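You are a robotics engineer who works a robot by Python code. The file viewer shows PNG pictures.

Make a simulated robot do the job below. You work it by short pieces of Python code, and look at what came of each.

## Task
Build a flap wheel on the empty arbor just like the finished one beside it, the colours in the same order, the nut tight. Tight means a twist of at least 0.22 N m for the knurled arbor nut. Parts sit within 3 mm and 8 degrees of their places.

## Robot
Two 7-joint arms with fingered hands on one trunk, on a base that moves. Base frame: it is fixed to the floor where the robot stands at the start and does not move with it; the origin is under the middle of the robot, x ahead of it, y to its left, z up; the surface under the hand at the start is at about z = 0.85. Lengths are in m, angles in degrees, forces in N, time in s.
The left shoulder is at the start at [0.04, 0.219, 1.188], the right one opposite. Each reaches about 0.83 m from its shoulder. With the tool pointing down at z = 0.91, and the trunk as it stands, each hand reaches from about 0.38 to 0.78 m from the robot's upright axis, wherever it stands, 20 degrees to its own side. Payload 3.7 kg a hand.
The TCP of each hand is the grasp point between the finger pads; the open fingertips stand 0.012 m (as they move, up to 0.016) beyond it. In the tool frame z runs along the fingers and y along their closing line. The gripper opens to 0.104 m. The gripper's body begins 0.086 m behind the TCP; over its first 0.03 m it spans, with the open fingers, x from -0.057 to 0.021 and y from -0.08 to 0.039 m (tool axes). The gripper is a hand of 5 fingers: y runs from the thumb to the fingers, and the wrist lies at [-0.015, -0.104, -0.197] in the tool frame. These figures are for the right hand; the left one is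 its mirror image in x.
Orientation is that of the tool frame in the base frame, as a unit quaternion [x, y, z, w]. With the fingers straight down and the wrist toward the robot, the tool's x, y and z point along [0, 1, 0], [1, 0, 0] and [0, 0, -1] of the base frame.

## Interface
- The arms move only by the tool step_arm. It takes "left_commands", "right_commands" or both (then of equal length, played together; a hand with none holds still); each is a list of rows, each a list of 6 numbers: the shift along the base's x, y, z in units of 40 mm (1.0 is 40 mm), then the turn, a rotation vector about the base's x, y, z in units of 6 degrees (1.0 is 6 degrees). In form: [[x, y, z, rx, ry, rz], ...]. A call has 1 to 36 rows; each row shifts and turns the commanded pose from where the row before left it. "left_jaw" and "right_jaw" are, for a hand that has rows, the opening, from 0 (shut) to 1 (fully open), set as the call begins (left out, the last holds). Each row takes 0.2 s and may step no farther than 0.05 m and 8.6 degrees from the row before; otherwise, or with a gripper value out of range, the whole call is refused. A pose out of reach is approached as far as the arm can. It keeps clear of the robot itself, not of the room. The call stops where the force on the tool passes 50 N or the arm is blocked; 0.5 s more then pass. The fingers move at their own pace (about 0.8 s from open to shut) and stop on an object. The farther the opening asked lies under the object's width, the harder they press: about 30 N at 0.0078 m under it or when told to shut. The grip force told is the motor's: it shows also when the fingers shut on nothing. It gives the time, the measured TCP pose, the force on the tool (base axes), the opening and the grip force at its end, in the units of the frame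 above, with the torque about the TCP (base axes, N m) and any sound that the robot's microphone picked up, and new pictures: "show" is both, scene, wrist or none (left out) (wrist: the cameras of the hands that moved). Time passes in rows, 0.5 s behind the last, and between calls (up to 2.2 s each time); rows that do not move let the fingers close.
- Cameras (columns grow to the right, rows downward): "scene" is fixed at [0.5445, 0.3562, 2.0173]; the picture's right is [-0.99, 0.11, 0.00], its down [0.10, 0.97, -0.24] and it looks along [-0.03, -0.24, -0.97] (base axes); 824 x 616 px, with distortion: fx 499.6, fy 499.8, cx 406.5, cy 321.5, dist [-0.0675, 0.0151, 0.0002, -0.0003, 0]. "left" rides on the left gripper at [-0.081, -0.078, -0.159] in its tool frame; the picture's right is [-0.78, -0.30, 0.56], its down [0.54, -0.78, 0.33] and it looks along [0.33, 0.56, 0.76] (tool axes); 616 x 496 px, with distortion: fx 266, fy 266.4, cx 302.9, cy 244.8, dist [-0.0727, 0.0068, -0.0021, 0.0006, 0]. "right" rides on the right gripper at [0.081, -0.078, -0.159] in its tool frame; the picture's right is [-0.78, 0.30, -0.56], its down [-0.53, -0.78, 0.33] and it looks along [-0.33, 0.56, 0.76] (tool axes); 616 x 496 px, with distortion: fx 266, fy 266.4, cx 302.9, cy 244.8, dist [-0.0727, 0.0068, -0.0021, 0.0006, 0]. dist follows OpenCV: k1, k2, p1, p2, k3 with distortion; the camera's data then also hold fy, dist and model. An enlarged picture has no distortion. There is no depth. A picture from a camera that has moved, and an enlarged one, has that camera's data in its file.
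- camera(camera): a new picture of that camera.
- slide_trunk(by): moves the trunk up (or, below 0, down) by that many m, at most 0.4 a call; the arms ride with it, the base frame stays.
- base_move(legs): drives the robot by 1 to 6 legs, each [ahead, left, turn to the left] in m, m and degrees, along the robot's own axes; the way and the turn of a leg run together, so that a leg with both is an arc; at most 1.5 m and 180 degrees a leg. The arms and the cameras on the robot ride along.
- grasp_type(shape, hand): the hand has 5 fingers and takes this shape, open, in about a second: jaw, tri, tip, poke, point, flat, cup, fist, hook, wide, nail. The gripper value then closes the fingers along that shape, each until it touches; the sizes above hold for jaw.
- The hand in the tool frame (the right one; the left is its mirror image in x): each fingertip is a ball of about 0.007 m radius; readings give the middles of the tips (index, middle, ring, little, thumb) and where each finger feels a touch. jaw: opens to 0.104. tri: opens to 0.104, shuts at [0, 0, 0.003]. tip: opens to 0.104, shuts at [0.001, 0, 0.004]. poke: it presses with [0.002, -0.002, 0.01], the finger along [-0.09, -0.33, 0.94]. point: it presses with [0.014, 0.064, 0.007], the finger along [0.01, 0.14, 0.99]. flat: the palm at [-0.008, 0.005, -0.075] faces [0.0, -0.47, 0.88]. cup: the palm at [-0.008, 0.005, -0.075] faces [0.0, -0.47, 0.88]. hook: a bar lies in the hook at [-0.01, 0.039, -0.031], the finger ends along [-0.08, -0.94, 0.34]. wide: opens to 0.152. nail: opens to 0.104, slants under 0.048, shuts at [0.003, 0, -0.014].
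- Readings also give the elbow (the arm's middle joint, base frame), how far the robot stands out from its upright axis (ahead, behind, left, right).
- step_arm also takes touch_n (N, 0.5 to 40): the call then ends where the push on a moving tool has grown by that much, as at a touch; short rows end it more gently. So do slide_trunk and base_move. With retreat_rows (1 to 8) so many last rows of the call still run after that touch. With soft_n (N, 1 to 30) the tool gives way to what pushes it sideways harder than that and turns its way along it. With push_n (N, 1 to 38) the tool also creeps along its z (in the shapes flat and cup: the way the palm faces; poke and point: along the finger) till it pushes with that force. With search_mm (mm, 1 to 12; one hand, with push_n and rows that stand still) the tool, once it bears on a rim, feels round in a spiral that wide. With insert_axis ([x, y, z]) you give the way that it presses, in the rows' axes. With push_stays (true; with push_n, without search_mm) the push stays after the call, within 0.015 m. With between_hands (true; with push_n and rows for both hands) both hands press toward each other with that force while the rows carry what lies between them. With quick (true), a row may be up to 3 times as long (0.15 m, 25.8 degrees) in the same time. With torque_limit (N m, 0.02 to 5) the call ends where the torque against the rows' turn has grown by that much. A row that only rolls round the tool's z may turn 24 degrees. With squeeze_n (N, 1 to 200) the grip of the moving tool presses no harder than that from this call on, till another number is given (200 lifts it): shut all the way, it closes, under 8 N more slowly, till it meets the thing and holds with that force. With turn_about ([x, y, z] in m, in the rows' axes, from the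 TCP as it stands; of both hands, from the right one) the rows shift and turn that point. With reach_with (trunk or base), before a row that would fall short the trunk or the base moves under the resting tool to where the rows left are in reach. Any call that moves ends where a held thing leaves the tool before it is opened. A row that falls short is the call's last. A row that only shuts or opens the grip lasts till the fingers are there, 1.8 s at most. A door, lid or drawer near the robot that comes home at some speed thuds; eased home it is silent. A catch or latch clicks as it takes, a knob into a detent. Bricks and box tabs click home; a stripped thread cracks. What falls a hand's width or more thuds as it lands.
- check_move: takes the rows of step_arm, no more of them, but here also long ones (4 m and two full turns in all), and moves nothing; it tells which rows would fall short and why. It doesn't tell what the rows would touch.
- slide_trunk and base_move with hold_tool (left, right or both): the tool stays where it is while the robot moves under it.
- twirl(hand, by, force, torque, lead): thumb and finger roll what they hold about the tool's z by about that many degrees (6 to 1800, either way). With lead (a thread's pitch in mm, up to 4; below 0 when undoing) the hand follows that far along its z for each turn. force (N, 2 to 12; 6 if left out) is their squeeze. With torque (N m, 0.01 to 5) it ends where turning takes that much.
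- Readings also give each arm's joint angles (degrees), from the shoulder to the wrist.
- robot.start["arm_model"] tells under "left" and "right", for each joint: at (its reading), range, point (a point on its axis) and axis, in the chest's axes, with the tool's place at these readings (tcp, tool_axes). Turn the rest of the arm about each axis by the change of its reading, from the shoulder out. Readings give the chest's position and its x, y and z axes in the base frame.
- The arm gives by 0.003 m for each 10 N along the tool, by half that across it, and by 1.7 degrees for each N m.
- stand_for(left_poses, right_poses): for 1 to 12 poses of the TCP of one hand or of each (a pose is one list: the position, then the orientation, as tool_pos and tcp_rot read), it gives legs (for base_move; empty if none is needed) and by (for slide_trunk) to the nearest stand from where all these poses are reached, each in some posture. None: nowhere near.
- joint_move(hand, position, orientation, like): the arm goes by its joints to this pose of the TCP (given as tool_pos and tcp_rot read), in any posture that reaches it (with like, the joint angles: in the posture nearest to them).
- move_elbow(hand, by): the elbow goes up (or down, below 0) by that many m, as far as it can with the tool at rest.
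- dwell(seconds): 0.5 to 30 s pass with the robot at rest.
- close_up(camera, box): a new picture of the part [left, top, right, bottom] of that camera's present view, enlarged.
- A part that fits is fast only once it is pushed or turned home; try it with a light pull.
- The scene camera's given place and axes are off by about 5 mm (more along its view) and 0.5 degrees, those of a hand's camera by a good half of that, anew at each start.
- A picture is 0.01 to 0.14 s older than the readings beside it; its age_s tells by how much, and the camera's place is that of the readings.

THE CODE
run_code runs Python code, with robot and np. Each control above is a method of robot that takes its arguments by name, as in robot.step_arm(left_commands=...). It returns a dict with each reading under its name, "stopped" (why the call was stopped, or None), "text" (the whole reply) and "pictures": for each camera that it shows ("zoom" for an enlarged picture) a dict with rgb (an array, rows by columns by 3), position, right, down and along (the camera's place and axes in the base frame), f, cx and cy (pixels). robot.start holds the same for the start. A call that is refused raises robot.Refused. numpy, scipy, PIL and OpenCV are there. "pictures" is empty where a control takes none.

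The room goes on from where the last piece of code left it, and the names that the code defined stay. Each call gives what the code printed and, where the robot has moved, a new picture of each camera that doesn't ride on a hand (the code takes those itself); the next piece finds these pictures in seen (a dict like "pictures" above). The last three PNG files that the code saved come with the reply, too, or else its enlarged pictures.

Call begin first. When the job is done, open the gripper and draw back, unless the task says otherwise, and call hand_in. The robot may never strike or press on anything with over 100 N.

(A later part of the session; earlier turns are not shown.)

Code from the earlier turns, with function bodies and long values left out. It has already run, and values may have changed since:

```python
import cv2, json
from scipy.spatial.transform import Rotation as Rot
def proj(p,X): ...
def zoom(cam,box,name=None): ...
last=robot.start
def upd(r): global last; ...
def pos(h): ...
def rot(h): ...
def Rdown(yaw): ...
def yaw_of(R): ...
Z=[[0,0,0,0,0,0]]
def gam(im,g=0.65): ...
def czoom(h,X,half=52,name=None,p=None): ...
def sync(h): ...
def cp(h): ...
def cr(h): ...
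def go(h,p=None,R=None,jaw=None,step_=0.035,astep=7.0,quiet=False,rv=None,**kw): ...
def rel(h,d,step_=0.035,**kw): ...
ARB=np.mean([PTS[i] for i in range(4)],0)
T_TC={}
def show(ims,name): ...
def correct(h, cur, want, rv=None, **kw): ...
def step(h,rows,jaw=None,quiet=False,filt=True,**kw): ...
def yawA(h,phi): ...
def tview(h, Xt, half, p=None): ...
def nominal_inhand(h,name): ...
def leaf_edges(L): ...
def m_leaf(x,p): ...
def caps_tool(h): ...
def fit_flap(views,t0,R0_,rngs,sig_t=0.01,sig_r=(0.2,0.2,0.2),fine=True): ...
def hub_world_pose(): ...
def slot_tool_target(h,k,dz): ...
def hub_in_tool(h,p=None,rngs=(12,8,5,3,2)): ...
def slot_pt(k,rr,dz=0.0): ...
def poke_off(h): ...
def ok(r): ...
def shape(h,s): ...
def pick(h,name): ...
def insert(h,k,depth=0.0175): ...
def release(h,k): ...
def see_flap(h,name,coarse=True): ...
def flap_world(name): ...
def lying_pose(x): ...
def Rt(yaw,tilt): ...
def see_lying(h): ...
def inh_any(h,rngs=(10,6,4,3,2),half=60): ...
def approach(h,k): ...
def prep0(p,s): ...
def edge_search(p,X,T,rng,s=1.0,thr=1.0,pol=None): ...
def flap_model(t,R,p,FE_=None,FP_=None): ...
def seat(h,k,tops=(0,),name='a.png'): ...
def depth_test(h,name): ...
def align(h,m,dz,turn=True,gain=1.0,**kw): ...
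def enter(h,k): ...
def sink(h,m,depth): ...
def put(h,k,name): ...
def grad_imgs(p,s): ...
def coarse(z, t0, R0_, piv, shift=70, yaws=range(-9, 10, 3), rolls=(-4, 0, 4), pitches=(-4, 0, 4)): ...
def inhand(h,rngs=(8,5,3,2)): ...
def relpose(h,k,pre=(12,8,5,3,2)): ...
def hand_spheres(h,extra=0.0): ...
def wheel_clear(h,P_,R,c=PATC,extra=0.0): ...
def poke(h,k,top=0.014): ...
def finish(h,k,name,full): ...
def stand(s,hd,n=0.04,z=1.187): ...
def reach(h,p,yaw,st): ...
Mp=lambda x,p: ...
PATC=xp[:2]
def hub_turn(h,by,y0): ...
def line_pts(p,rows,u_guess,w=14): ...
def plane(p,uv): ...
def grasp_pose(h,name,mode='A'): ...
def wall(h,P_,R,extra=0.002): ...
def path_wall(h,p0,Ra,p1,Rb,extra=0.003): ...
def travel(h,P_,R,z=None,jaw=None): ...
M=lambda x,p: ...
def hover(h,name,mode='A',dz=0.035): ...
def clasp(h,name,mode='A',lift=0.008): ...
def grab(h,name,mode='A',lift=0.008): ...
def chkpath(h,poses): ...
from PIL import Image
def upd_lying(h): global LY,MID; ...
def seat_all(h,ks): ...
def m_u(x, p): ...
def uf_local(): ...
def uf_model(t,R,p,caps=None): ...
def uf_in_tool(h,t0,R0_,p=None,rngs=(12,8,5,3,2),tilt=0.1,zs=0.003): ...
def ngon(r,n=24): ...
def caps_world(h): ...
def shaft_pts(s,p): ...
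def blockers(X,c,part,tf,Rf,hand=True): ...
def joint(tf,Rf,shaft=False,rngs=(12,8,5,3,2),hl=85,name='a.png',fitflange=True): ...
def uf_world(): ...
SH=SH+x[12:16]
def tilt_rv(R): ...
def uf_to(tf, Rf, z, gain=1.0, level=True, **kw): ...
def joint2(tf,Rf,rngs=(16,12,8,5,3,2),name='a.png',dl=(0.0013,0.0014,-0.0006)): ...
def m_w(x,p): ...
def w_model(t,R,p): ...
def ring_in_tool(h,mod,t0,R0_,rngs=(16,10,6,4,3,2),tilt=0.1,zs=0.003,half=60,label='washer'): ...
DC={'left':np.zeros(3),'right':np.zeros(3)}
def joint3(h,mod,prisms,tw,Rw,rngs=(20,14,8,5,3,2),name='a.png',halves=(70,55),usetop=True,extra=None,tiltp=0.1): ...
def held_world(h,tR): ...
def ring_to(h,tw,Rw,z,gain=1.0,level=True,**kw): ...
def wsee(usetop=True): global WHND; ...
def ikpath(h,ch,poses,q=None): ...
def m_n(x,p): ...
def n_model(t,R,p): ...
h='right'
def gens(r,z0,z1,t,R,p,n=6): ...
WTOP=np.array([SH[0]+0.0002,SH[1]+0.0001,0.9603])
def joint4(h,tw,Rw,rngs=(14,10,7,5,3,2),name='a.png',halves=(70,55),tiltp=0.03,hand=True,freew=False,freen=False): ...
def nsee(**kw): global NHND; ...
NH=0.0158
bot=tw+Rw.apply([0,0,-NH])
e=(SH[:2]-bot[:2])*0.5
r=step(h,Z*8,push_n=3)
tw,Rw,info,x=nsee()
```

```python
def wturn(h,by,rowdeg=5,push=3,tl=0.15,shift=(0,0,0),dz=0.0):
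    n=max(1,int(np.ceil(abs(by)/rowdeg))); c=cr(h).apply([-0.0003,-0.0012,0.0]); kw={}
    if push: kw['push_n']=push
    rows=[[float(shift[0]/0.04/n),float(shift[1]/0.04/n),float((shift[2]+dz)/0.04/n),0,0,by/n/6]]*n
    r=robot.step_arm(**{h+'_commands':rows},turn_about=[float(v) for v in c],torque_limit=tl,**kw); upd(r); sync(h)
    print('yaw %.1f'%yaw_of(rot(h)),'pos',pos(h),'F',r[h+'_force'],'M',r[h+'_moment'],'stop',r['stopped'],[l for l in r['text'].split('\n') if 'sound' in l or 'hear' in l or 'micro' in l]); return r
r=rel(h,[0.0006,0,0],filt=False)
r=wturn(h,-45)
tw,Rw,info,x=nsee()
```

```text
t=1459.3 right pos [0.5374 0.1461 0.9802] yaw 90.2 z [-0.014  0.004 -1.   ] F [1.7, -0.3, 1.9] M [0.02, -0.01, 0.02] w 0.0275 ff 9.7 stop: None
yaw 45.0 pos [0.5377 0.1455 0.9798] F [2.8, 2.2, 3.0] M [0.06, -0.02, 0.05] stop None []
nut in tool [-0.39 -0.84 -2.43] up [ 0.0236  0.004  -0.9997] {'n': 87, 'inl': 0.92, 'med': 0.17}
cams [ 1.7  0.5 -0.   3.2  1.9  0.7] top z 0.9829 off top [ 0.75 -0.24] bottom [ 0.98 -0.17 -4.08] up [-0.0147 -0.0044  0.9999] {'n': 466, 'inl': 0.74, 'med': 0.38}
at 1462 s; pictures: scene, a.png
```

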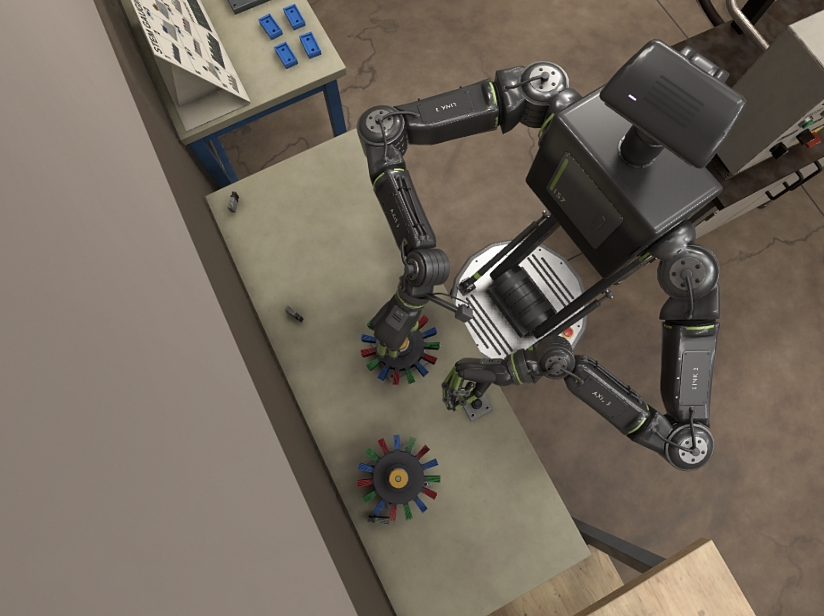

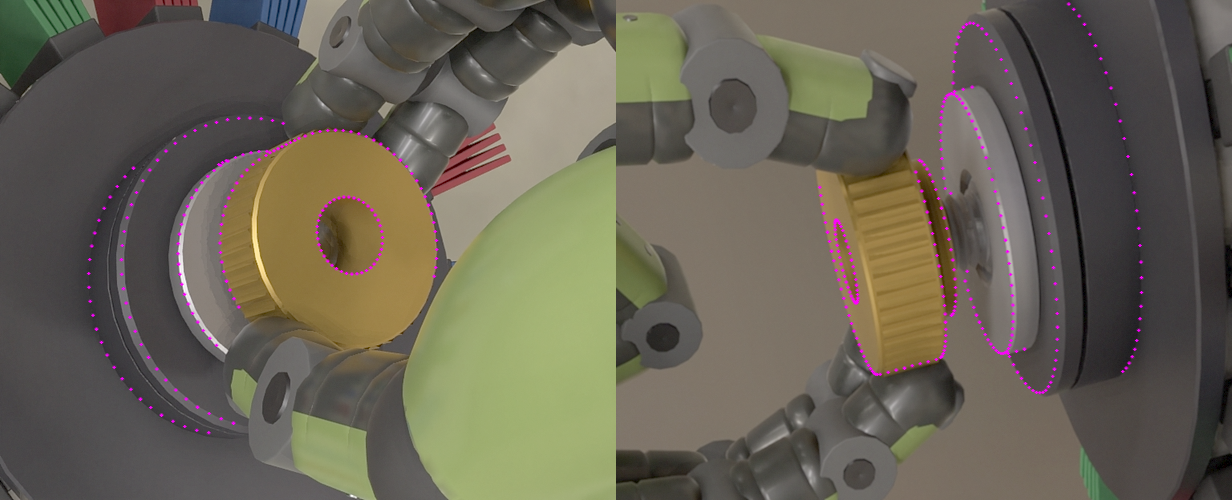

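```python
def relief(h,k=0.00025):
    F=np.array(last[h+'_force']); return (F[0]*k,F[1]*k,0)
r=wturn(h,-40,shift=relief(h))
r=wturn(h,-40,shift=relief(h))
tw,Rw,info,x=nsee()
r=rel(h,np.array(relief(h))+[0,0,0.0025],step_=0.0007,filt=False,touch_n=6)
tw,Rw,info,x=nsee()
```

```text
yaw 5.1 pos [0.5398 0.1464 0.9801] F [0.2, 0.2, 0.6] M [-0.01, 0.02, 0.0] stop None []
yaw -35.1 pos [0.5402 0.1468 0.9794] F [0.9, 2.5, 1.1] M [-0.01, 0.02, 0.0] stop None []
nut in tool [-0.48 -0.83 -2.54] up [ 0.0228  0.0062 -0.9997] {'n': 91, 'inl': 0.89, 'med': 0.16}
cams [ 1.   0.5 -0.9  3.3  1.9  0.7] top z 0.9827 off top [-0.17 -0.46] bottom [ 0.   -0.56 -4.27] up [-0.011   0.0061  0.9999] {'n': 420, 'inl': 0.71, 'med': 0.33} 
t=1467.2 right pos [0.5399 0.1469 0.9796] yaw -35.1 z [ 0.012  0.006 -1.   ] F [1.4, 1.8, 0.8] M [0.0, 0.0, -0.02] w 0.0279 ff 9.9 stop: stopped in row 4 (right hand): the force on the tool changed by as much as was asked; the commanded pose now lies on the row's line, as far along as the tool got
nut in tool [-0.34 -0.61 -2.44] up [ 0.022   0.0083 -0.9997] {'n': 90, 'inl': 0.9, 'med': 0.16}
cams [ 0.3 -0.1 -0.6  2.5  1.1 -0.7] top z 0.9827 off top [-0.17 -0.48] bottom [ 0.02 -0.58 -4.28] up [-0.0116  0.0063  0.9999] {'n': 420, 'inl': 0.73, 'med': 0.37}
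at 1467 s; pictures: scene, a.png
```

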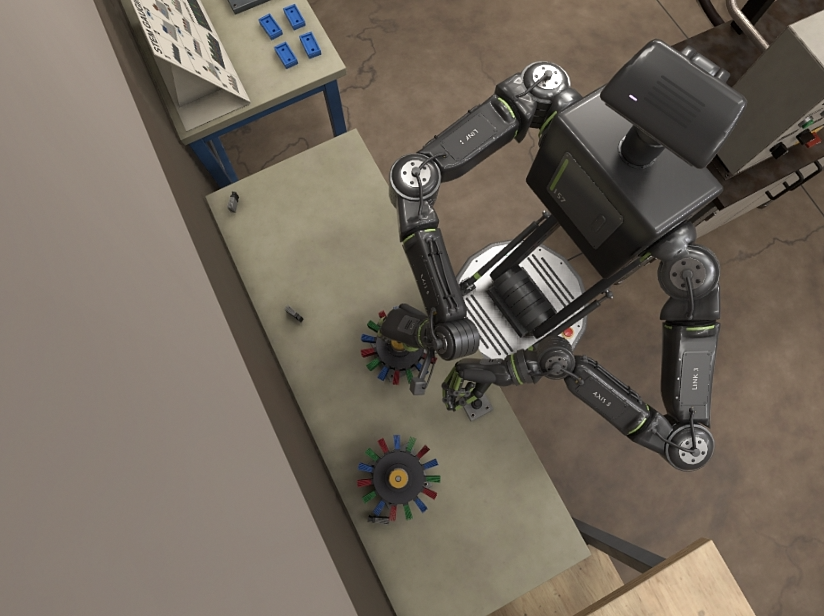

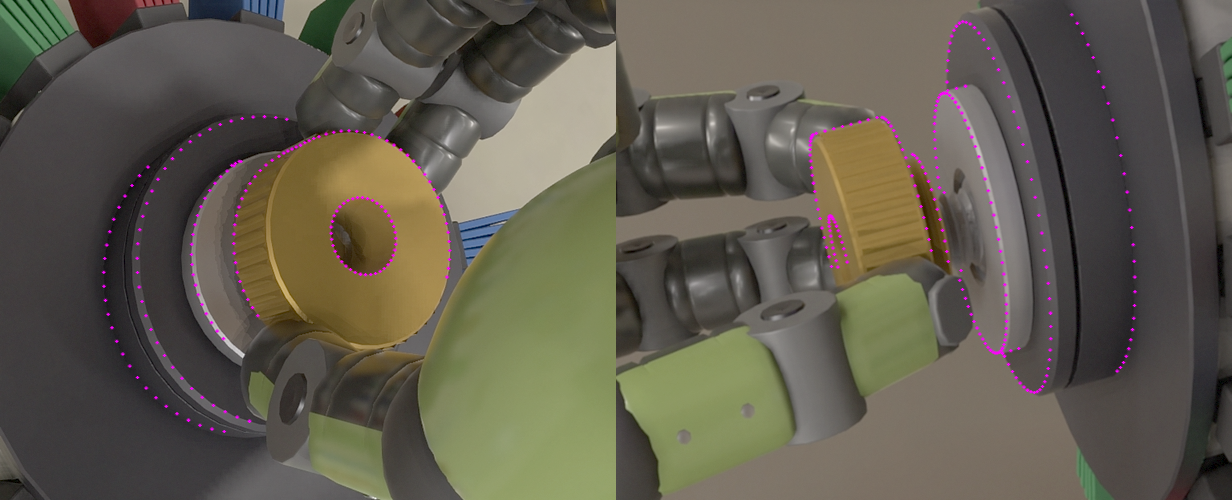

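```python
WANT=np.array([-0.0003,-0.0011,-0.0018]); TURNED=125.
def regrip(h,y0,sq=10):
    step(h,Z*4,jaw=0.46,quiet=True,filt=False)
    t=np.array([-0.0003,-0.0012,-0.0022]); t,R,info,im=ring_in_tool(h,n_model,t,cr(h).inv(),tilt=0.005,zs=0.0008,label='nut',rngs=(12,8,5,3,2)); assert info['inl']>0.6
    c=cp(h)+cr(h).apply(t); ya=yaw_of(cr(h)); n=max(1,int(np.ceil(abs(y0-ya)/90)))
    for i in range(1,n+1):
        Rn=Rdown(ya+(y0-ya)*i/n); ok(go(h,c-Rn.apply(WANT),Rn,astep=8,quiet=True,filt=False))
    t=WANT.copy()
    for it in range(4):
        t,R,info,im=ring_in_tool(h,n_model,t,cr(h).inv(),tilt=0.005,zs=0.0008,label='nut',rngs=(16,10,6,4,3,2)); assert info['inl']>0.6
        e=t-WANT
        if np.abs(e).max()<0.0008 or it==3: break
        rel(h,cr(h).apply(e*0.7),quiet=True,filt=False); t=t-e*0.7
    r=step(h,Z*6,jaw=0.0,squeeze_n=sq,quiet=True,filt=False); print('  gripped F',r[h+'_force'],'M',r[h+'_moment'],'ff',r[h+'_finger_force'],r.get(h+'_touch'))
    assert r.get(h+'_touch') and r[h+'_touch'][4] is not None
def stroke(h,y0=130,y1=-25,tl=0.15,pitch=0.0015):
    global TURNED
    regrip(h,y0)
    for i in range(3):
        by=(y1-y0)/3; ya=yaw_of(rot(h)); F=np.array(last[h+'_force'])
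        r=wturn(h,by,rowdeg=6,push=0,tl=tl,shift=relief(h),dz=pitch*by/360+F[2]*0.0002); TURNED+=ya-yaw_of(rot(h))
        if r['stopped']: return r
    return r
r=stroke(h); tw,Rw,info,x=nsee(); print(TURNED)
```

```text
nut in tool [ 0.24 -0.31 -2.33] up [ 0.0206  0.0068 -0.9998] {'n': 106, 'inl': 0.88, 'med': 0.18}
nut in tool [ 1.39 -0.58 -2.86] up [ 0.0049 -0.0016 -1.    ] {'n': 108, 'inl': 0.91, 'med': 0.18}
nut in tool [ 0.45 -0.79 -1.63] up [ 0.004  -0.0027 -1.    ] {'n': 111, 'inl': 0.91, 'med': 0.23}
  gripped F [-0.7, 0.7, 0.8] M [0.03, 0.01, 0.01] ff 6.9 [[0.0072, 0.0155, 0.0035], [-0.0069, 0.0151, 0.0042], None, None, [-0.001, -0.0181, 0.0032]]
yaw 78.6 pos [0.5395 0.1457 0.981 ] F [-1.3, 2.0, -0.1] M [0.02, 0.0, 0.05] stop None []
yaw 27.2 pos [0.5399 0.1456 0.9803] F [-0.2, -1.7, -0.3] M [0.01, 0.01, 0.03] stop None []
yaw -24.5 pos [0.5403 0.1449 0.9797] F [-0.1, -2.7, -0.6] M [-0.03, -0.02, 0.05] stop None []
nut in tool [-0.28 -1.33 -2.6 ] up [ 0.0253  0.0191 -0.9995] {'n': 93, 'inl': 0.23, 'med': 0.69}
cams [ 1.   0.3 -1.5  2.5  0.1 -1.4] top z 0.9820 off top [-0.   -0.42] bottom [ 0.18 -0.48 -5.  ] up [-0.0114  0.0043  0.9999] {'n': 421, 'inl': 0.71, 'med': 0.34} 
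279.88217082926354
at 1484 s; pictures: scene, a.png
```

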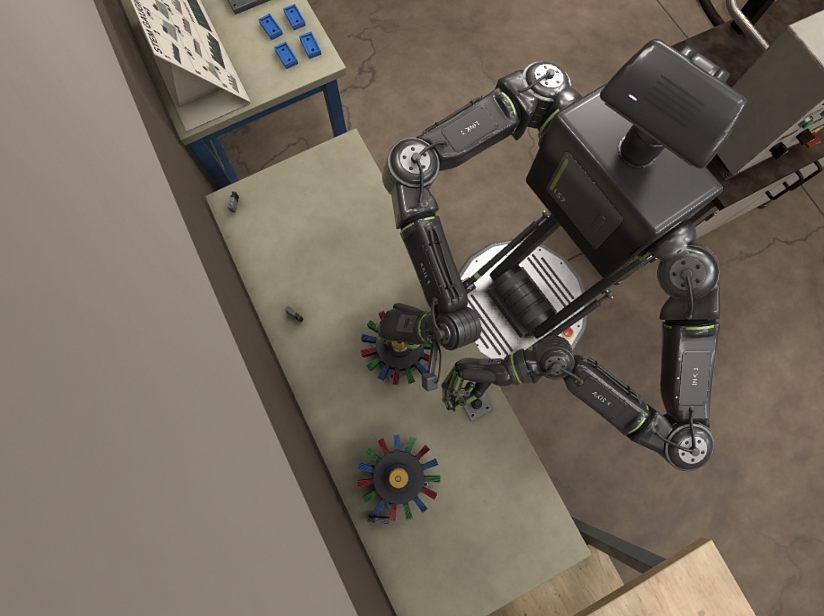

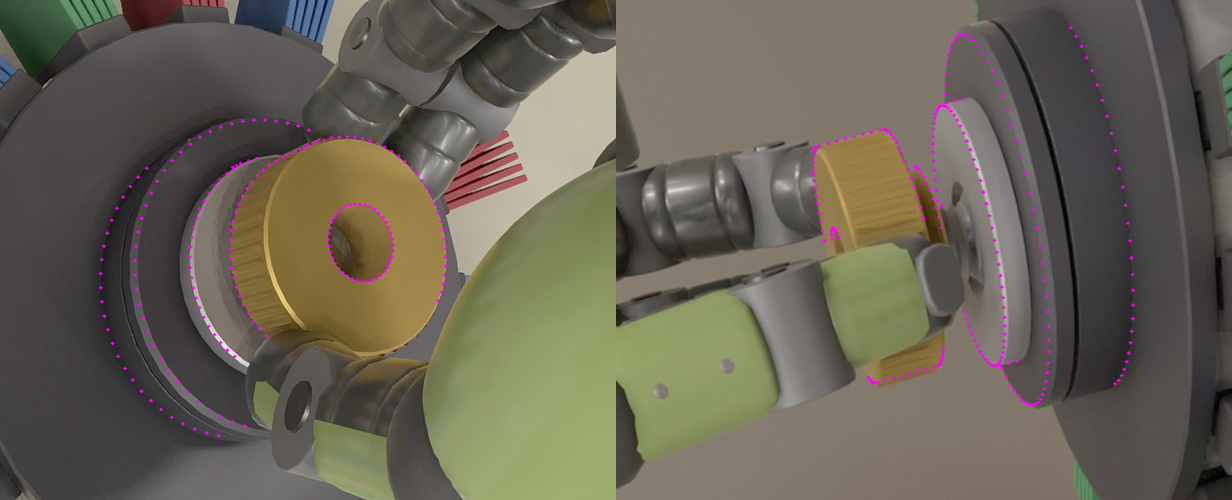

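```python
import io, contextlib
def nut_h():
    with contextlib.redirect_stdout(io.StringIO()):
        t,R,info,im=ring_in_tool('right',n_model,WANT.copy(),cr('right').inv(),tilt=0.01,zs=0.0008,label='nut',rngs=(14,10,6,4,3,2))
        tw,Rw,info,x=joint4('right',*held_world('right',(t,R)))
    print('>> turned %.0f nut top %.4f bottom gap %.2f'%(TURNED,tw[2],(tw[2]-NH-WTOP[2])*1000),info); return tw
for i in range(5):
    r=stroke(h,pitch=0.00175); tw=nut_h()
    if r['stopped']: break
```

```text
nut in tool [-0.37 -1.19 -1.54] up [ 0.0039  0.0029 -1.    ] {'n': 111, 'inl': 0.86, 'med': 0.17}
nut in tool [-0.74 -2.68 -1.73] up [ 0.0073 -0.0034 -1.    ] {'n': 112, 'inl': 0.94, 'med': 0.23}
nut in tool [ 1.03 -1.43 -2.29] up [ 0.0031 -0.0087 -1.    ] {'n': 108, 'inl': 0.94, 'med': 0.23}
nut in tool [-0.34 -0.51 -1.31] up [ 0.0052 -0.0069 -1.    ] {'n': 112, 'inl': 0.95, 'med': 0.22}
  gripped F [-0.9, -0.7, 0.8] M [0.03, -0.01, 0.02] ff 9.9 [[0.0074, 0.0158, 0.0035], [-0.0081, 0.015, 0.0034], None, None, [-0.0008, -0.0178, 0.0029]]
yaw 77.9 pos [0.5373 0.147  0.9807] F [-3.5, -1.1, -0.8] M [-0.04, 0.02, 0.03] stop None []
yaw 26.1 pos [0.5385 0.1459 0.981 ] F [-1.1, 0.6, -0.4] M [0.04, 0.0, -0.03] stop None []
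yaw -25.2 pos [0.5395 0.145  0.9798] F [-0.1, 2.7, -0.1] M [-0.01, -0.04, 0.03] stop None []
>> turned 435 nut top 0.9789 bottom gap 2.76 {'n': 437, 'inl': 0.62, 'med': 0.36}
nut in tool [ 0.03 -1.24 -0.95] up [ 0.0087 -0.0057 -0.9999] {'n': 112, 'inl': 0.89, 'med': 0.14}
nut in tool [ 0.67 -1.63 -1.66] up [ 0.0029 -0.004  -1.    ] {'n': 112, 'inl': 0.92, 'med': 0.2}
nut in tool [ 0.65 -1.78 -1.67] up [ 0.0033 -0.0038 -1.    ] {'n': 112, 'inl': 0.9, 'med': 0.18}
nut in tool [ 0.62 -0.99 -1.57] up [ 0.004  -0.0037 -1.    ] {'n': 112, 'inl': 0.9, 'med': 0.17}
nut in tool [-0.86 -1.66 -1.8 ] up [ 0.0035 -0.0027 -1.    ] {'n': 112, 'inl': 0.95, 'med': 0.18}
  gripped F [-2.1, 0.5, -0.1] M [-0.01, -0.02, -0.03] ff 6.8 [[0.0068, 0.0135, 0.0042], [-0.0069, 0.0145, 0.0045], None, None, [-0.0017, -0.0183, 0.0022]]
yaw 78.3 pos [0.5366 0.1476 0.9803] F [-1.9, 2.1, 0.4] M [0.03, 0.01, 0.06] stop None []
yaw 26.6 pos [0.5378 0.1464 0.9795] F [1.3, 4.5, 1.4] M [-0.04, -0.07, -0.01] stop None []
yaw -25.1 pos [0.5391 0.1467 0.9796] F [3.3, 3.4, 0.9] M [0.03, 0.04, 0.02] stop None []
>> turned 590 nut top 0.9806 bottom gap 4.47 {'n': 421, 'inl': 0.67, 'med': 0.38}
nut in tool [-0.68 -2.47 -0.83] up [ 0.0142  0.0078 -0.9999] {'n': 106, 'inl': 0.86, 'med': 0.2}
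nut in tool [-0.7  -2.13 -2.22] up [ 0.0016  0.0031 -1.    ] {'n': 106, 'inl': 0.21, 'med': 0.34}
Traceback (most recent call last):
  File "code182", line 8, in <module>
    r=stroke(h,pitch=0.00175); tw=nut_h()
  File "code181", line 18, in stroke
    regrip(h,y0)
    ~~~~~~^^^^^^
  File "code181", line 10, in regrip
    t,R,info,im=ring_in_tool(h,n_model,t,cr(h).inv(),tilt=0.005,zs=0.0008,label='nut',rngs=(16,10,6,4,3,2)); assert info['inl']>0.6
                                                                                                                    ^^^^^^^^^^^^^^^
AssertionError
at 1526 s; pictures: scene, a.png
```

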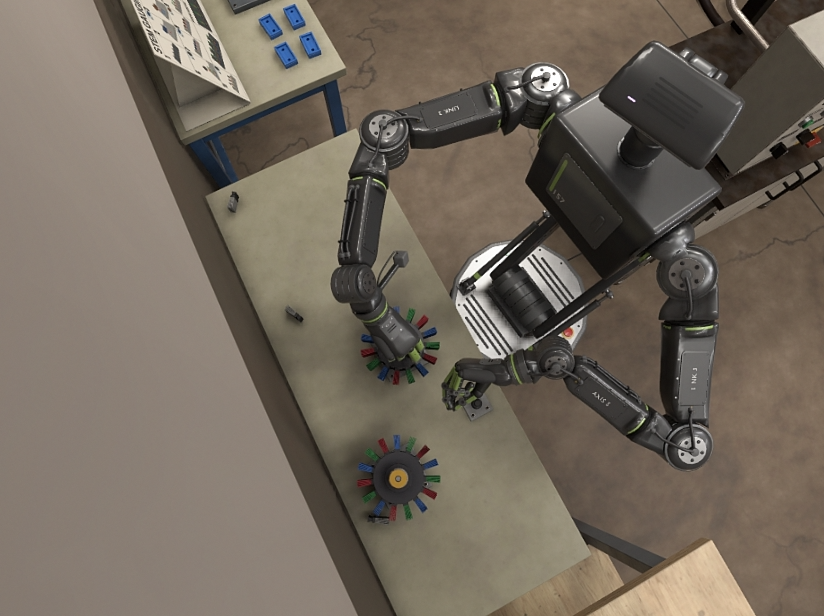

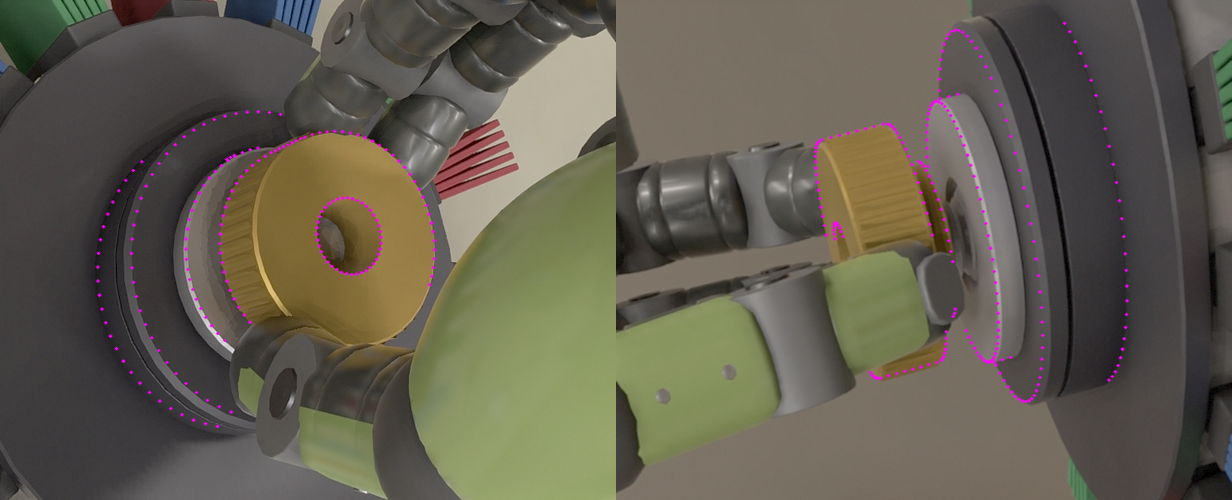

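```python
def nut_tool(h,t0=None,verbose=True):
    t0=WANT.copy() if t0 is None else t0; best=None
    for d in [(0,0),(0.002,0),(-0.002,0),(0,0.002),(0,-0.002),(0.002,0.002),(-0.002,-0.002),(0.002,-0.002),(-0.002,0.002)]:
        with contextlib.redirect_stdout(io.StringIO()):
            res=ring_in_tool(h,n_model,t0+[d[0],d[1],0],cr(h).inv(),tilt=0.005,zs=0.0008,label='nut',rngs=(16,10,6,4,3,2))
        if best is None or res[2]['inl']>best[2]['inl']: best=res
        if best[2]['inl']>0.75: break
    if verbose: print('  nut',(best[0]*1000).round(2),best[2]['inl'])
    return best
t,R,info,im=nut_tool(h); show([im],'a.png'); print(last['right_force'],last['right_width'])
```

```text
nut [-2.03 -4.05 -1.32] 0.93
[-0.1, 0.0, 0.3] 0.0477
at 1526 s; pictures: a.png
```

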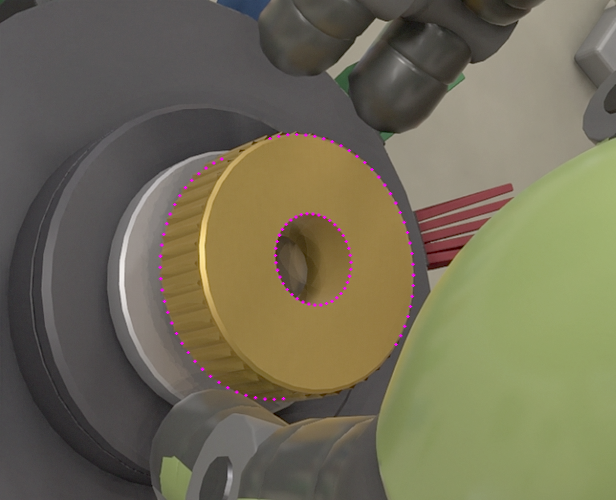

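```python
def regrip(h,y0,sq=10):
    step(h,Z*4,jaw=0.50,quiet=True,filt=False); sync(h)
    t,R,info,im=nut_tool(h); assert info['inl']>0.6
    c=cp(h)+cr(h).apply(t); ya=yaw_of(cr(h)); n=int(np.ceil(abs(y0-ya)/90-0.02))
    for i in range(1,n+1):
        Rn=Rdown(ya+(y0-ya)*i/n); ok(go(h,c-Rn.apply(WANT),Rn,astep=8,quiet=True,filt=False))
    t=WANT.copy()
    for it in range(5):
        t,R,info,im=nut_tool(h,t); assert info['inl']>0.6
        e=t-WANT
        if np.abs(e).max()<0.0008 or it==4: break
        rel(h,cr(h).apply(e*0.7),quiet=True,filt=False); t=t-e*0.7
    r=step(h,Z*7,jaw=0.0,squeeze_n=sq,quiet=True,filt=False); print('  gripped F',r[h+'_force'],'M',r[h+'_moment'],'ff',r[h+'_finger_force'])
    assert r.get(h+'_touch') and r[h+'_touch'][4] is not None
for i in range(4):
    r=stroke(h,pitch=0.00175); tw=nut_h()
    if r['stopped']: break
```

```text
nut [-2.11 -4.12 -1.54] 0.93
  nut [-2.12 -4.11 -1.53] 0.93
  nut [-0.88 -2.47 -2.71] 0.91
  nut [-1.1  -2.37 -1.89] 0.93
  nut [-0.35 -0.8  -1.87] 0.94
  gripped F [-0.7, -1.3, -0.4] M [0.0, 0.0, 0.01] ff 9.9
yaw 78.2 pos [0.538  0.1454 0.9787] F [-1.5, 0.8, 0.3] M [-0.01, 0.01, 0.02] stop None []
yaw 26.4 pos [0.5402 0.1465 0.9781] F [-1.8, 2.7, 0.0] M [0.02, 0.0, 0.03] stop None []
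yaw -25.1 pos [0.5402 0.1453 0.9785] F [3.1, 2.9, -0.2] M [0.02, -0.03, 0.02] stop None []
>> turned 744 nut top 0.9798 bottom gap 3.73 {'n': 416, 'inl': 0.7, 'med': 0.4}
  nut [ 1.32 -1.02 -1.39] 0.94
  nut [ 2.37 -2.47 -0.82] 0.92
  nut [-0.15 -1.57 -1.23] 0.94
  gripped F [-0.4, 0.3, -0.1] M [0.01, 0.02, 0.01] ff 9.5
yaw 78.2 pos [0.5388 0.1467 0.978 ] F [-3.3, 2.3, 1.8] M [-0.02, -0.04, 0.02] stop None []
yaw 26.5 pos [0.5392 0.1471 0.978 ] F [1.1, 0.9, -0.1] M [0.01, -0.03, 0.04] stop None []
yaw -25.4 pos [0.5406 0.1458 0.9775] F [2.4, -0.3, 0.3] M [0.0, 0.03, 0.07] stop None []
>> turned 900 nut top 0.9791 bottom gap 2.99 {'n': 409, 'inl': 0.68, 'med': 0.35}
  nut [-0.46 -0.75 -0.3 ] 0.88
  nut [ 1.12 -3.26 -2.84] 0.94
  nut [-0.04 -1.1  -1.38] 0.93
  gripped F [-0.1, -1.3, 0.6] M [-0.02, -0.02, -0.01] ff 9.8
yaw 78.3 pos [0.5381 0.1456 0.9781] F [1.5, 0.6, -1.2] M [0.02, -0.05, 0.05] stop None []
yaw 26.4 pos [0.5393 0.145  0.9779] F [-0.8, 2.0, -0.6] M [0.03, 0.0, 0.04] stop None []
yaw -24.7 pos [0.5398 0.145  0.9775] F [-0.1, 0.2, 0.2] M [-0.01, -0.04, 0.03] stop None []
>> turned 1055 nut top 0.9783 bottom gap 2.21 {'n': 416, 'inl': 0.7, 'med': 0.38}
  nut [-0.3  -2.12 -1.16] 0.89
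  nut [ 0.86 -4.12 -3.12] 0.89
  nut [-0.65 -0.67 -1.71] 0.95
  gripped F [-1.5, 0.0, 0.5] M [0.01, 0.02, 0.02] ff 10.1
yaw 77.9 pos [0.5383 0.1451 0.9766] F [-1.3, 2.0, 0.5] M [0.06, -0.02, 0.02] stop None []
yaw 26.1 pos [0.5391 0.1464 0.9758] F [-0.8, 2.7, 0.7] M [0.02, 0.0, 0.05] stop None []
yaw -25.2 pos [0.5394 0.1459 0.9771] F [1.1, 3.2, 0.6] M [0.03, 0.01, 0.0] stop None []
>> turned 1210 nut top 0.9776 bottom gap 1.52 {'n': 415, 'inl': 0.67, 'med': 0.39}
at 1590 s; pictures: scene, a.png
```

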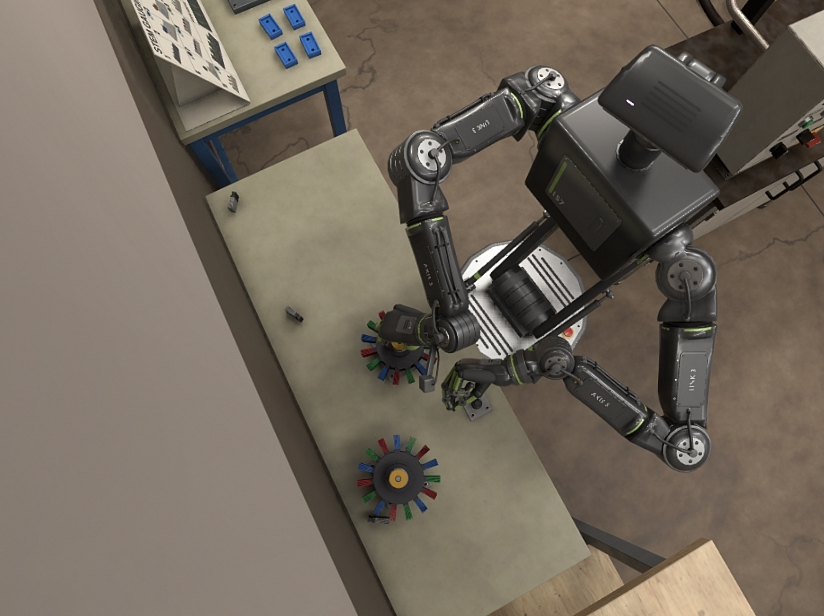

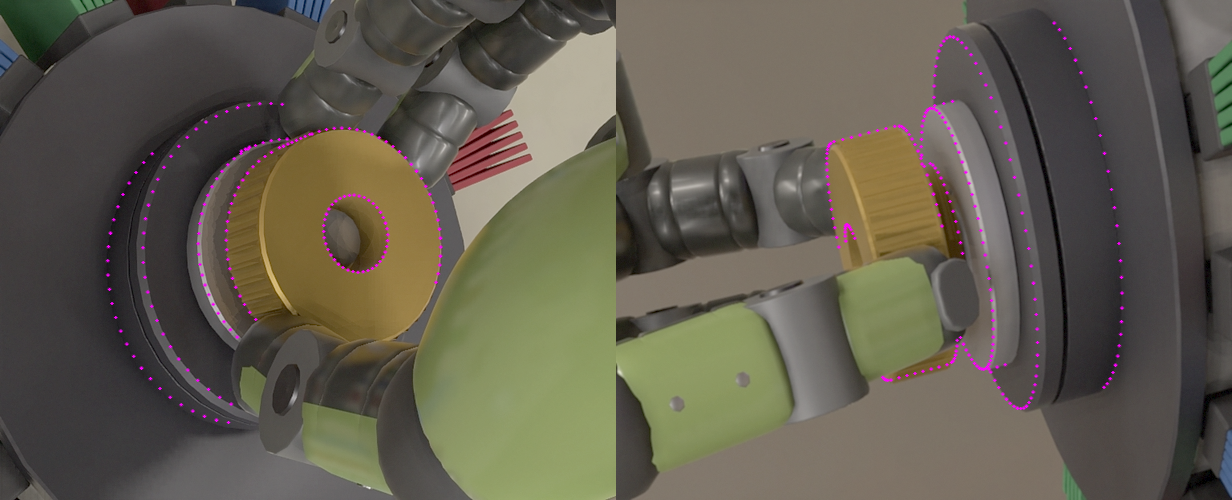

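```python
def stroke(h,y0=130,y1=-25,tl=0.12,pitch=0.00175,rowdeg=4):
    global TURNED
    regrip(h,y0)
    for i in range(3):
        by=(y1-y0)/3; ya=yaw_of(rot(h)); F=np.array(last[h+'_force'])
        r=wturn(h,by,rowdeg=rowdeg,push=0,tl=tl,shift=relief(h),dz=pitch*by/360+F[2]*0.0002); TURNED+=ya-yaw_of(rot(h))
        if r['stopped'] or r[h+'_moment'][2]>0.12: r['seated']=True; return r
    return r
for i in range(3):
    r=stroke(h); tw=nut_h()
    if r.get('seated'): break
```

```text
nut [-0.46 -1.21 -0.15] 0.88
  nut [ 0.61 -3.9  -2.06] 0.92
  nut [ 0.67 -0.09 -2.36] 0.94
  nut [-0.83 -0.6  -1.56] 0.9
  gripped F [0.4, -1.1, 0.3] M [0.01, 0.0, 0.03] ff 10.0
yaw 78.6 pos [0.5377 0.1461 0.9749] F [-2.4, -0.8, 0.0] M [0.02, -0.01, 0.0] stop None []
yaw 26.4 pos [0.5399 0.1461 0.9744] F [-2.2, 1.6, -1.0] M [0.04, 0.03, 0.04] stop None []
yaw -25.0 pos [0.5397 0.1464 0.9753] F [0.4, 3.7, 0.3] M [0.02, 0.0, -0.02] stop None []
>> turned 1365 nut top 0.9769 bottom gap 0.75 {'n': 402, 'inl': 0.7, 'med': 0.35}
  nut [ 0.24 -2.01 -2.16] 0.88
  nut [ 0.81 -1.05 -1.1 ] 0.92
  nut [-0.78 -1.68 -1.56] 0.91
  gripped F [0.5, -1.1, 0.2] M [-0.04, -0.03, 0.0] ff 9.9
yaw 78.6 pos [0.5375 0.1456 0.9758] F [-1.5, 0.9, 0.2] M [0.03, -0.01, 0.04] stop None []
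yaw 46.8 pos [0.5375 0.1456 0.9745] F [-1.2, 0.6, 0.7] M [0.01, 0.01, 0.19] stop stopped in row 9 (right hand): the torque grew by the amount asked; the commanded pose is now the measured one []
>> turned 1448 nut top 0.9737 bottom gap -2.44 {'n': 447, 'inl': 0.62, 'med': 0.46}
at 1627 s; pictures: scene, a.png
```

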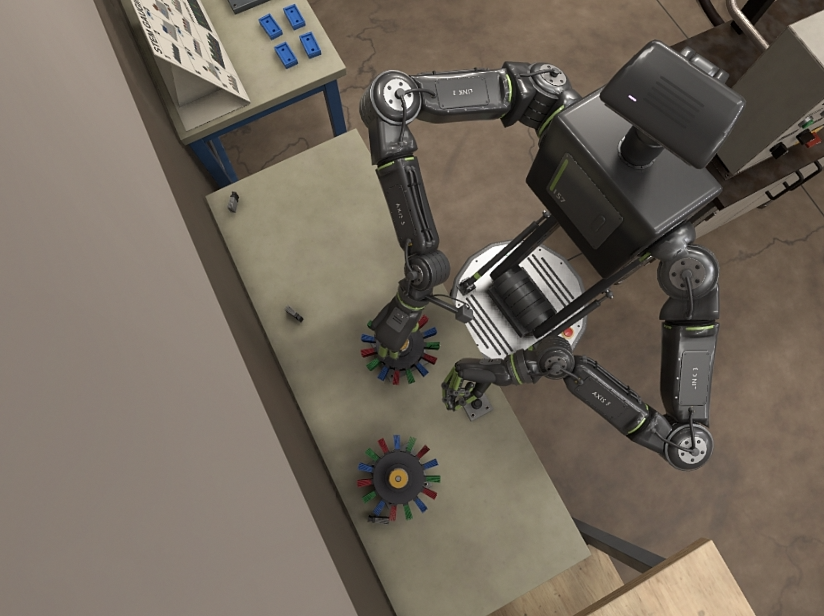

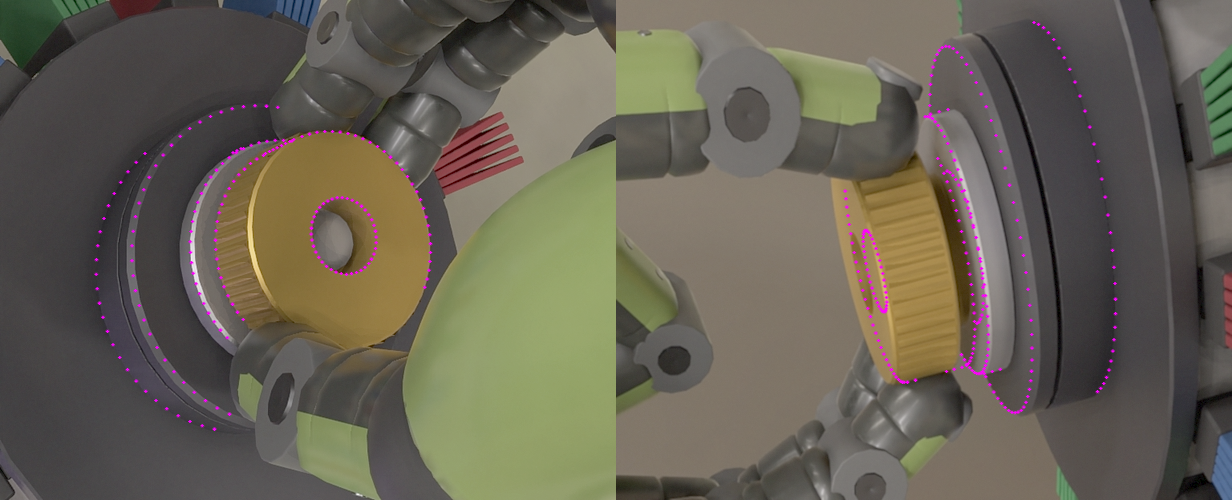

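```python
def mz(n=5):
    v=[]
    for i in range(n):
        r=upd(robot.dwell(seconds=0.5)); v.append(r['right_moment'][2])
    return float(np.mean(v)),v
r=step(h,Z*5,jaw=0.0,squeeze_n=25,filt=False)
print('start',mz())
log=[]
for i in range(12):
    r=wturn(h,-2,rowdeg=1,push=0,tl=0.25,shift=relief(h,0.00015))
    m,v=mz(4); log.append((round(yaw_of(rot(h)),1),round(m,3))); print('   mean Mz %.3f'%m,v,last['right_finger_force'])
    if m>0.32: break
print(log)
```

```text
t=1627.6 right pos [0.537  0.1456 0.9743] yaw 46.9 z [-0.002  0.001 -1.   ] F [-2.1, -0.1, 0.6] M [0.0, 0.03, 0.21] w 0.0242 ff 25.0 stop: None
start (0.21199999999999997, [0.23, 0.21, 0.24, 0.19, 0.19])
yaw 44.6 pos [0.5372 0.1457 0.9744] F [-2.9, -0.8, -0.1] M [0.04, 0.01, 0.21] stop None []
   mean Mz 0.200 [0.19, 0.17, 0.21, 0.23] 24.8
yaw 42.7 pos [0.5371 0.1455 0.9745] F [0.7, 2.1, 0.2] M [0.07, -0.02, 0.28] stop None []
   mean Mz 0.283 [0.29, 0.28, 0.29, 0.27] 25.0
yaw 41.0 pos [0.5371 0.147  0.9738] F [0.0, 0.3, 0.7] M [0.0, -0.1, 0.31] stop None []
   mean Mz 0.297 [0.3, 0.29, 0.32, 0.28] 25.0
yaw 39.1 pos [0.5376 0.1476 0.9755] F [-0.5, -1.7, 0.6] M [0.04, -0.04, 0.29] stop None []
   mean Mz 0.315 [0.31, 0.31, 0.31, 0.33] 25.4
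yaw 37.0 pos [0.5376 0.1475 0.9755] F [2.5, 0.8, -0.1] M [0.04, -0.03, 0.35] stop None []
   mean Mz 0.343 [0.36, 0.34, 0.32, 0.35] 24.7
[(np.float64(44.6), 0.2), (np.float64(42.9), 0.283), (np.float64(41.0), 0.297), (np.float64(39.1), 0.315), (np.float64(37.2), 0.343)]
at 1644 s; pictures: scene
```

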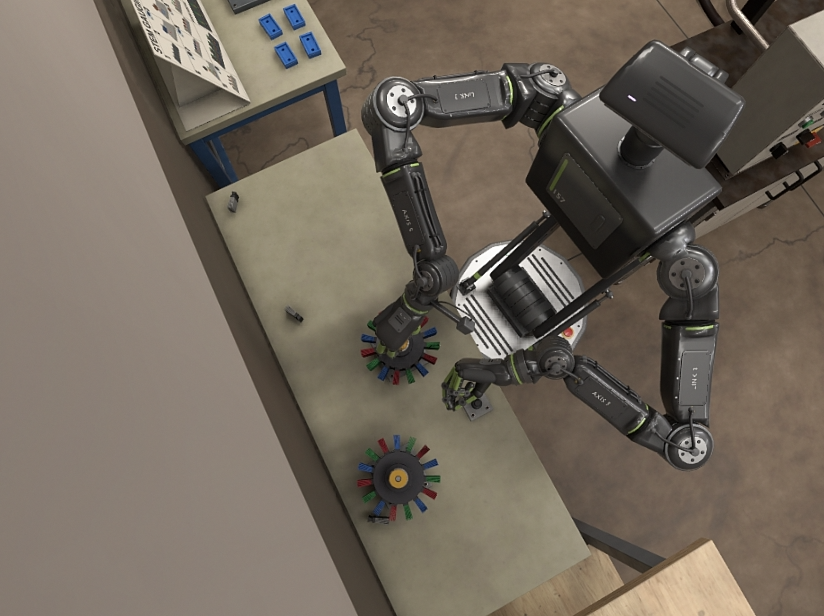

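```python
print(last.get('right_touch'), mz(5))
r=step(h,Z*6,jaw=0.52,filt=False); sync(h)
print('free',mz(6), last.get('right_touch'))
t,R,info,im=nut_tool(h)
ok(rel(h,[0,0,0.04],step_=0.006,touch_n=4,quiet=True))
tw,Rw,info,x=joint4('right',np.array([SH[0],SH[1],0.9762]),Rot.identity(),rngs=(20,14,10,7,5,3,2))
```

```text
[[0.0055, 0.0164, 0.0042], [-0.009, 0.016, 0.0036], None, None, [-0.0007, -0.0176, 0.0032]] (0.35200000000000004, [0.35, 0.36, 0.32, 0.36, 0.37])
t=1648.7 right pos [0.5374 0.1473 0.9758] yaw 36.6 z [-0.002  0.001 -1.   ] F [0.2, 0.0, 0.5] M [-0.01, 0.0, 0.02] w 0.0546 ff 0.1 stop: None
free (-0.013333333333333334, [-0.04, -0.01, -0.01, 0.0, -0.02, 0.0]) None
  nut [-1.67 -0.46 -1.42] 0.91
cams [ 2.9  0.7 -4.1  2.4  0.3 -1.3] top z 0.9726 off top [ 2.11 -0.45] bottom [  2.18  -0.62 -14.36] up [-0.0044  0.0107  0.9999] {'n': 535, 'inl': 0.61, 'med': 0.36}
at 1654 s; pictures: scene, a.png
```

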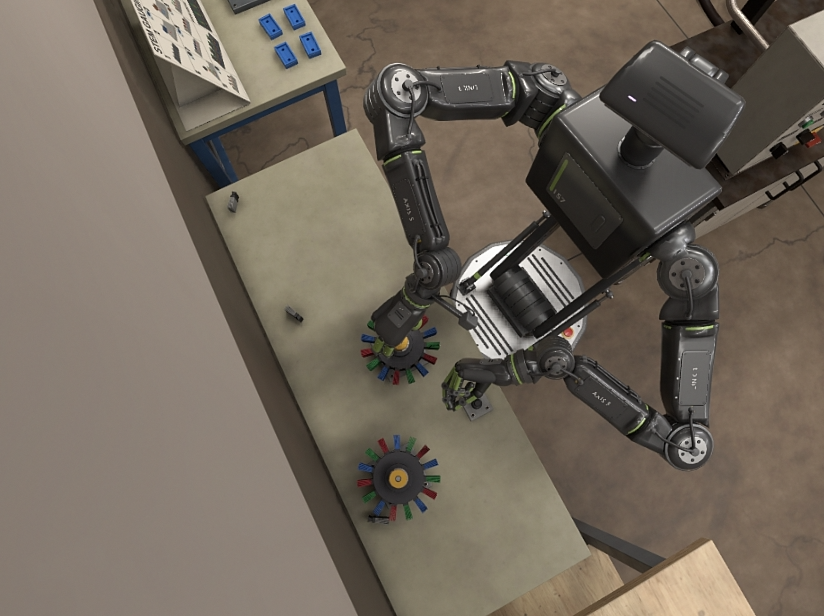

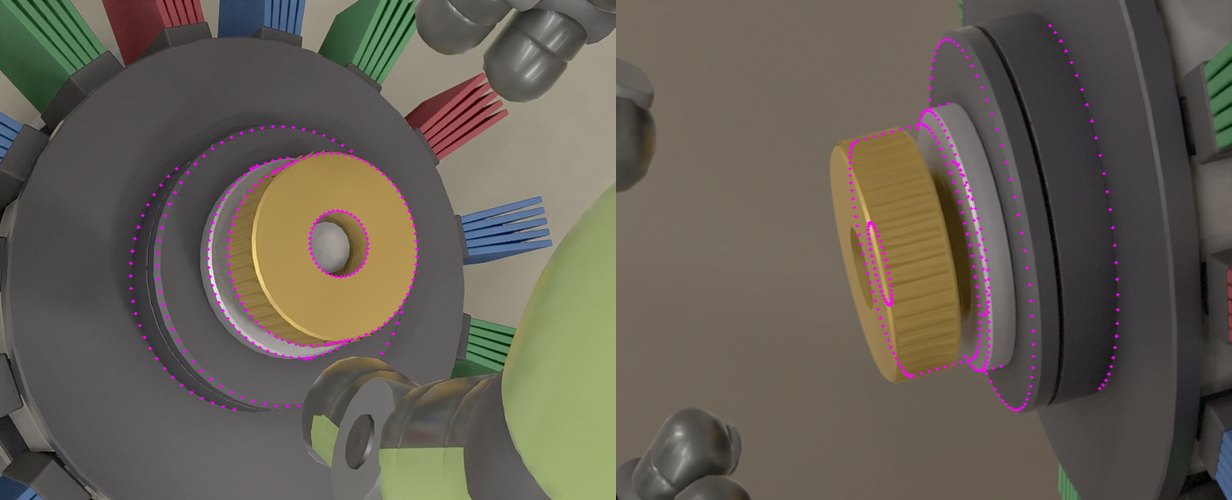

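```python
ok(go('right',[*cp('right')[:2],1.08],None,quiet=True))
ok(go('right',[0.56,-0.14,1.10],Rdown(35),quiet=True))
camc=np.array([0.285,0.315,0.99]); tc=T_TC['left'][0]
def cam_pose(R): return camc-R.apply(tc),R
pa=cam_pose(Rt(-55,62)); pb=cam_pose(Rt(-5,62)); print(pa[0],pb[0]); print(chkpath('left',[pa,pb]))
ok(go('left',*pa,quiet=True,step_=0.02))
def upright(X,half):
    z=czoom('left',np.array(X),half); im=gam(z['rgb'],0.7)
    u=proj(z,np.array([X,np.array(X)+[0,0,0.01]])); d=u[1]-u[0]; ang=np.degrees(np.arctan2(d[0],-d[1]))
    M=cv2.getRotationMatrix2D((float(u[0][0]),float(u[0][1])),ang,1.0); M[:,2]+=np.array([308,250])-u[0]
    return cv2.warpAffine(im,M,(616,500))
A1=upright([ARB[0],ARB[1],0.93],100); A2=upright([ARB[0],ARB[1],0.955],52)
ok(go('left',*pb,quiet=True,step_=0.02))
B1=upright([PATC[0],PATC[1],0.93],100); B2=upright([PATC[0],PATC[1],0.955],52)
show([A1,B1],'a.png'); show([A2,B2],'b.png')
```

```text
[0.47   0.3546 0.9872] [0.3736 0.4822 0.9872]
every row is in reach
left fingertips at the last pose, as now bent (base frame): [[0.377, 0.48, 0.975], [0.378, 0.489, 0.991], [0.366, 0.437, 1.037], [0.365, 0.438, 1.049], [0.37, 0.484, 0.983]]
at 1661 s; pictures: scene, a.png, b.png
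```

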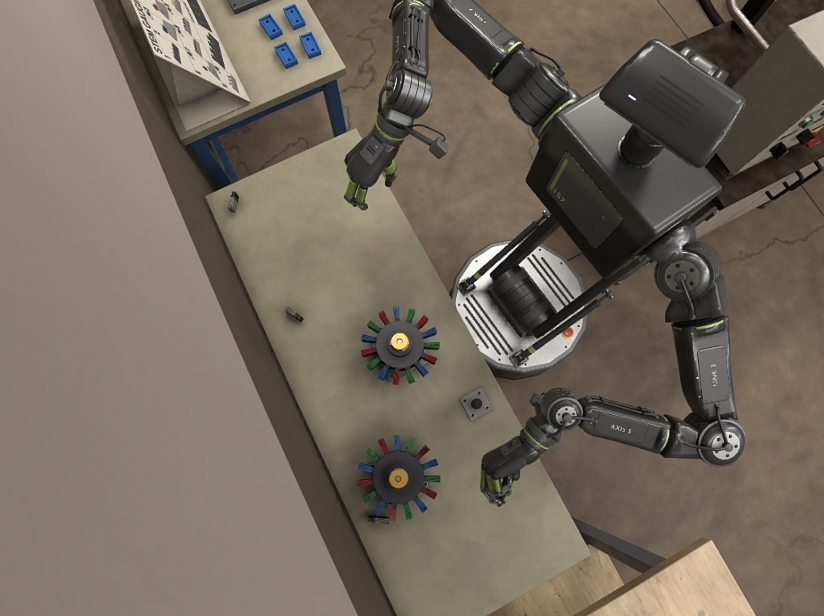

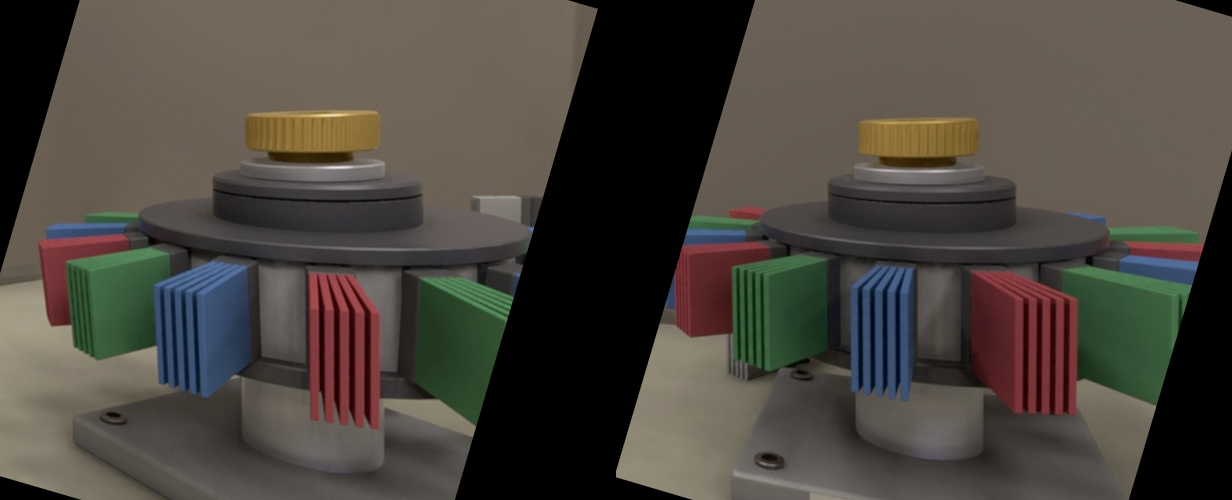

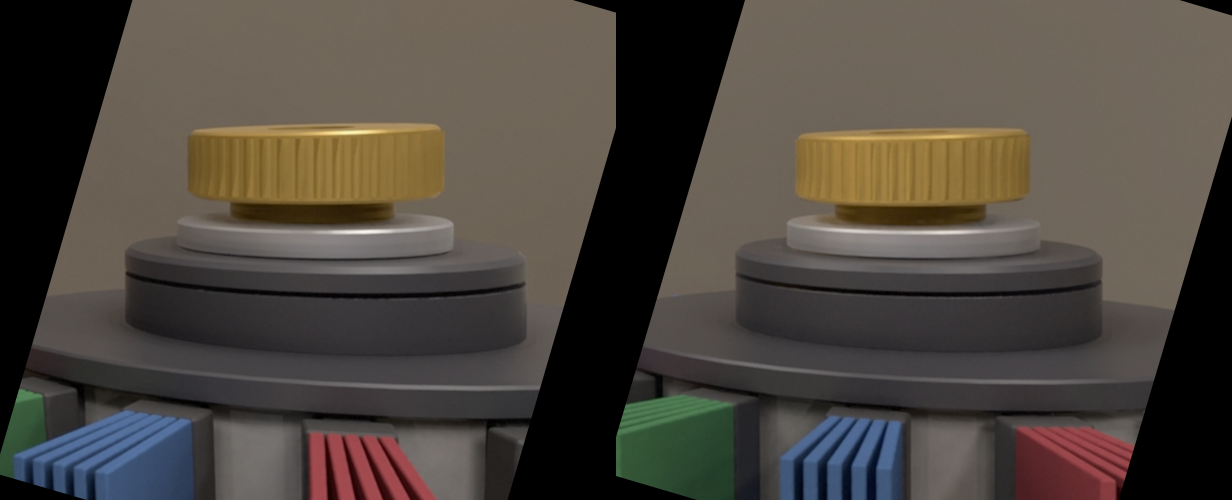

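```python
ok(go('left',[0.33,0.44,1.08],Rt(0,25),quiet=True)); ok(go('left',[0.24,0.36,1.10],Rdown(25),quiet=True,jaw=1.0))
ok(go('right',[0.52,-0.12,1.12],Rdown(35),quiet=True,jaw=1.0))
a=zoom('scene',[320,290,500,540]); Image.fromarray(a['rgb']).save('a.png')
p=robot.camera(camera='scene')['pictures']['scene']; s0=robot.start['pictures']['scene']['rgb']
show([cv2.resize(s0[100:616,130:620],None,fx=1.3,fy=1.3),cv2.resize(p['rgb'][100:616,130:620],None,fx=1.3,fy=1.3)],'b.png')
```

```text
at 1667 s; pictures: scene, a.png, b.png
```

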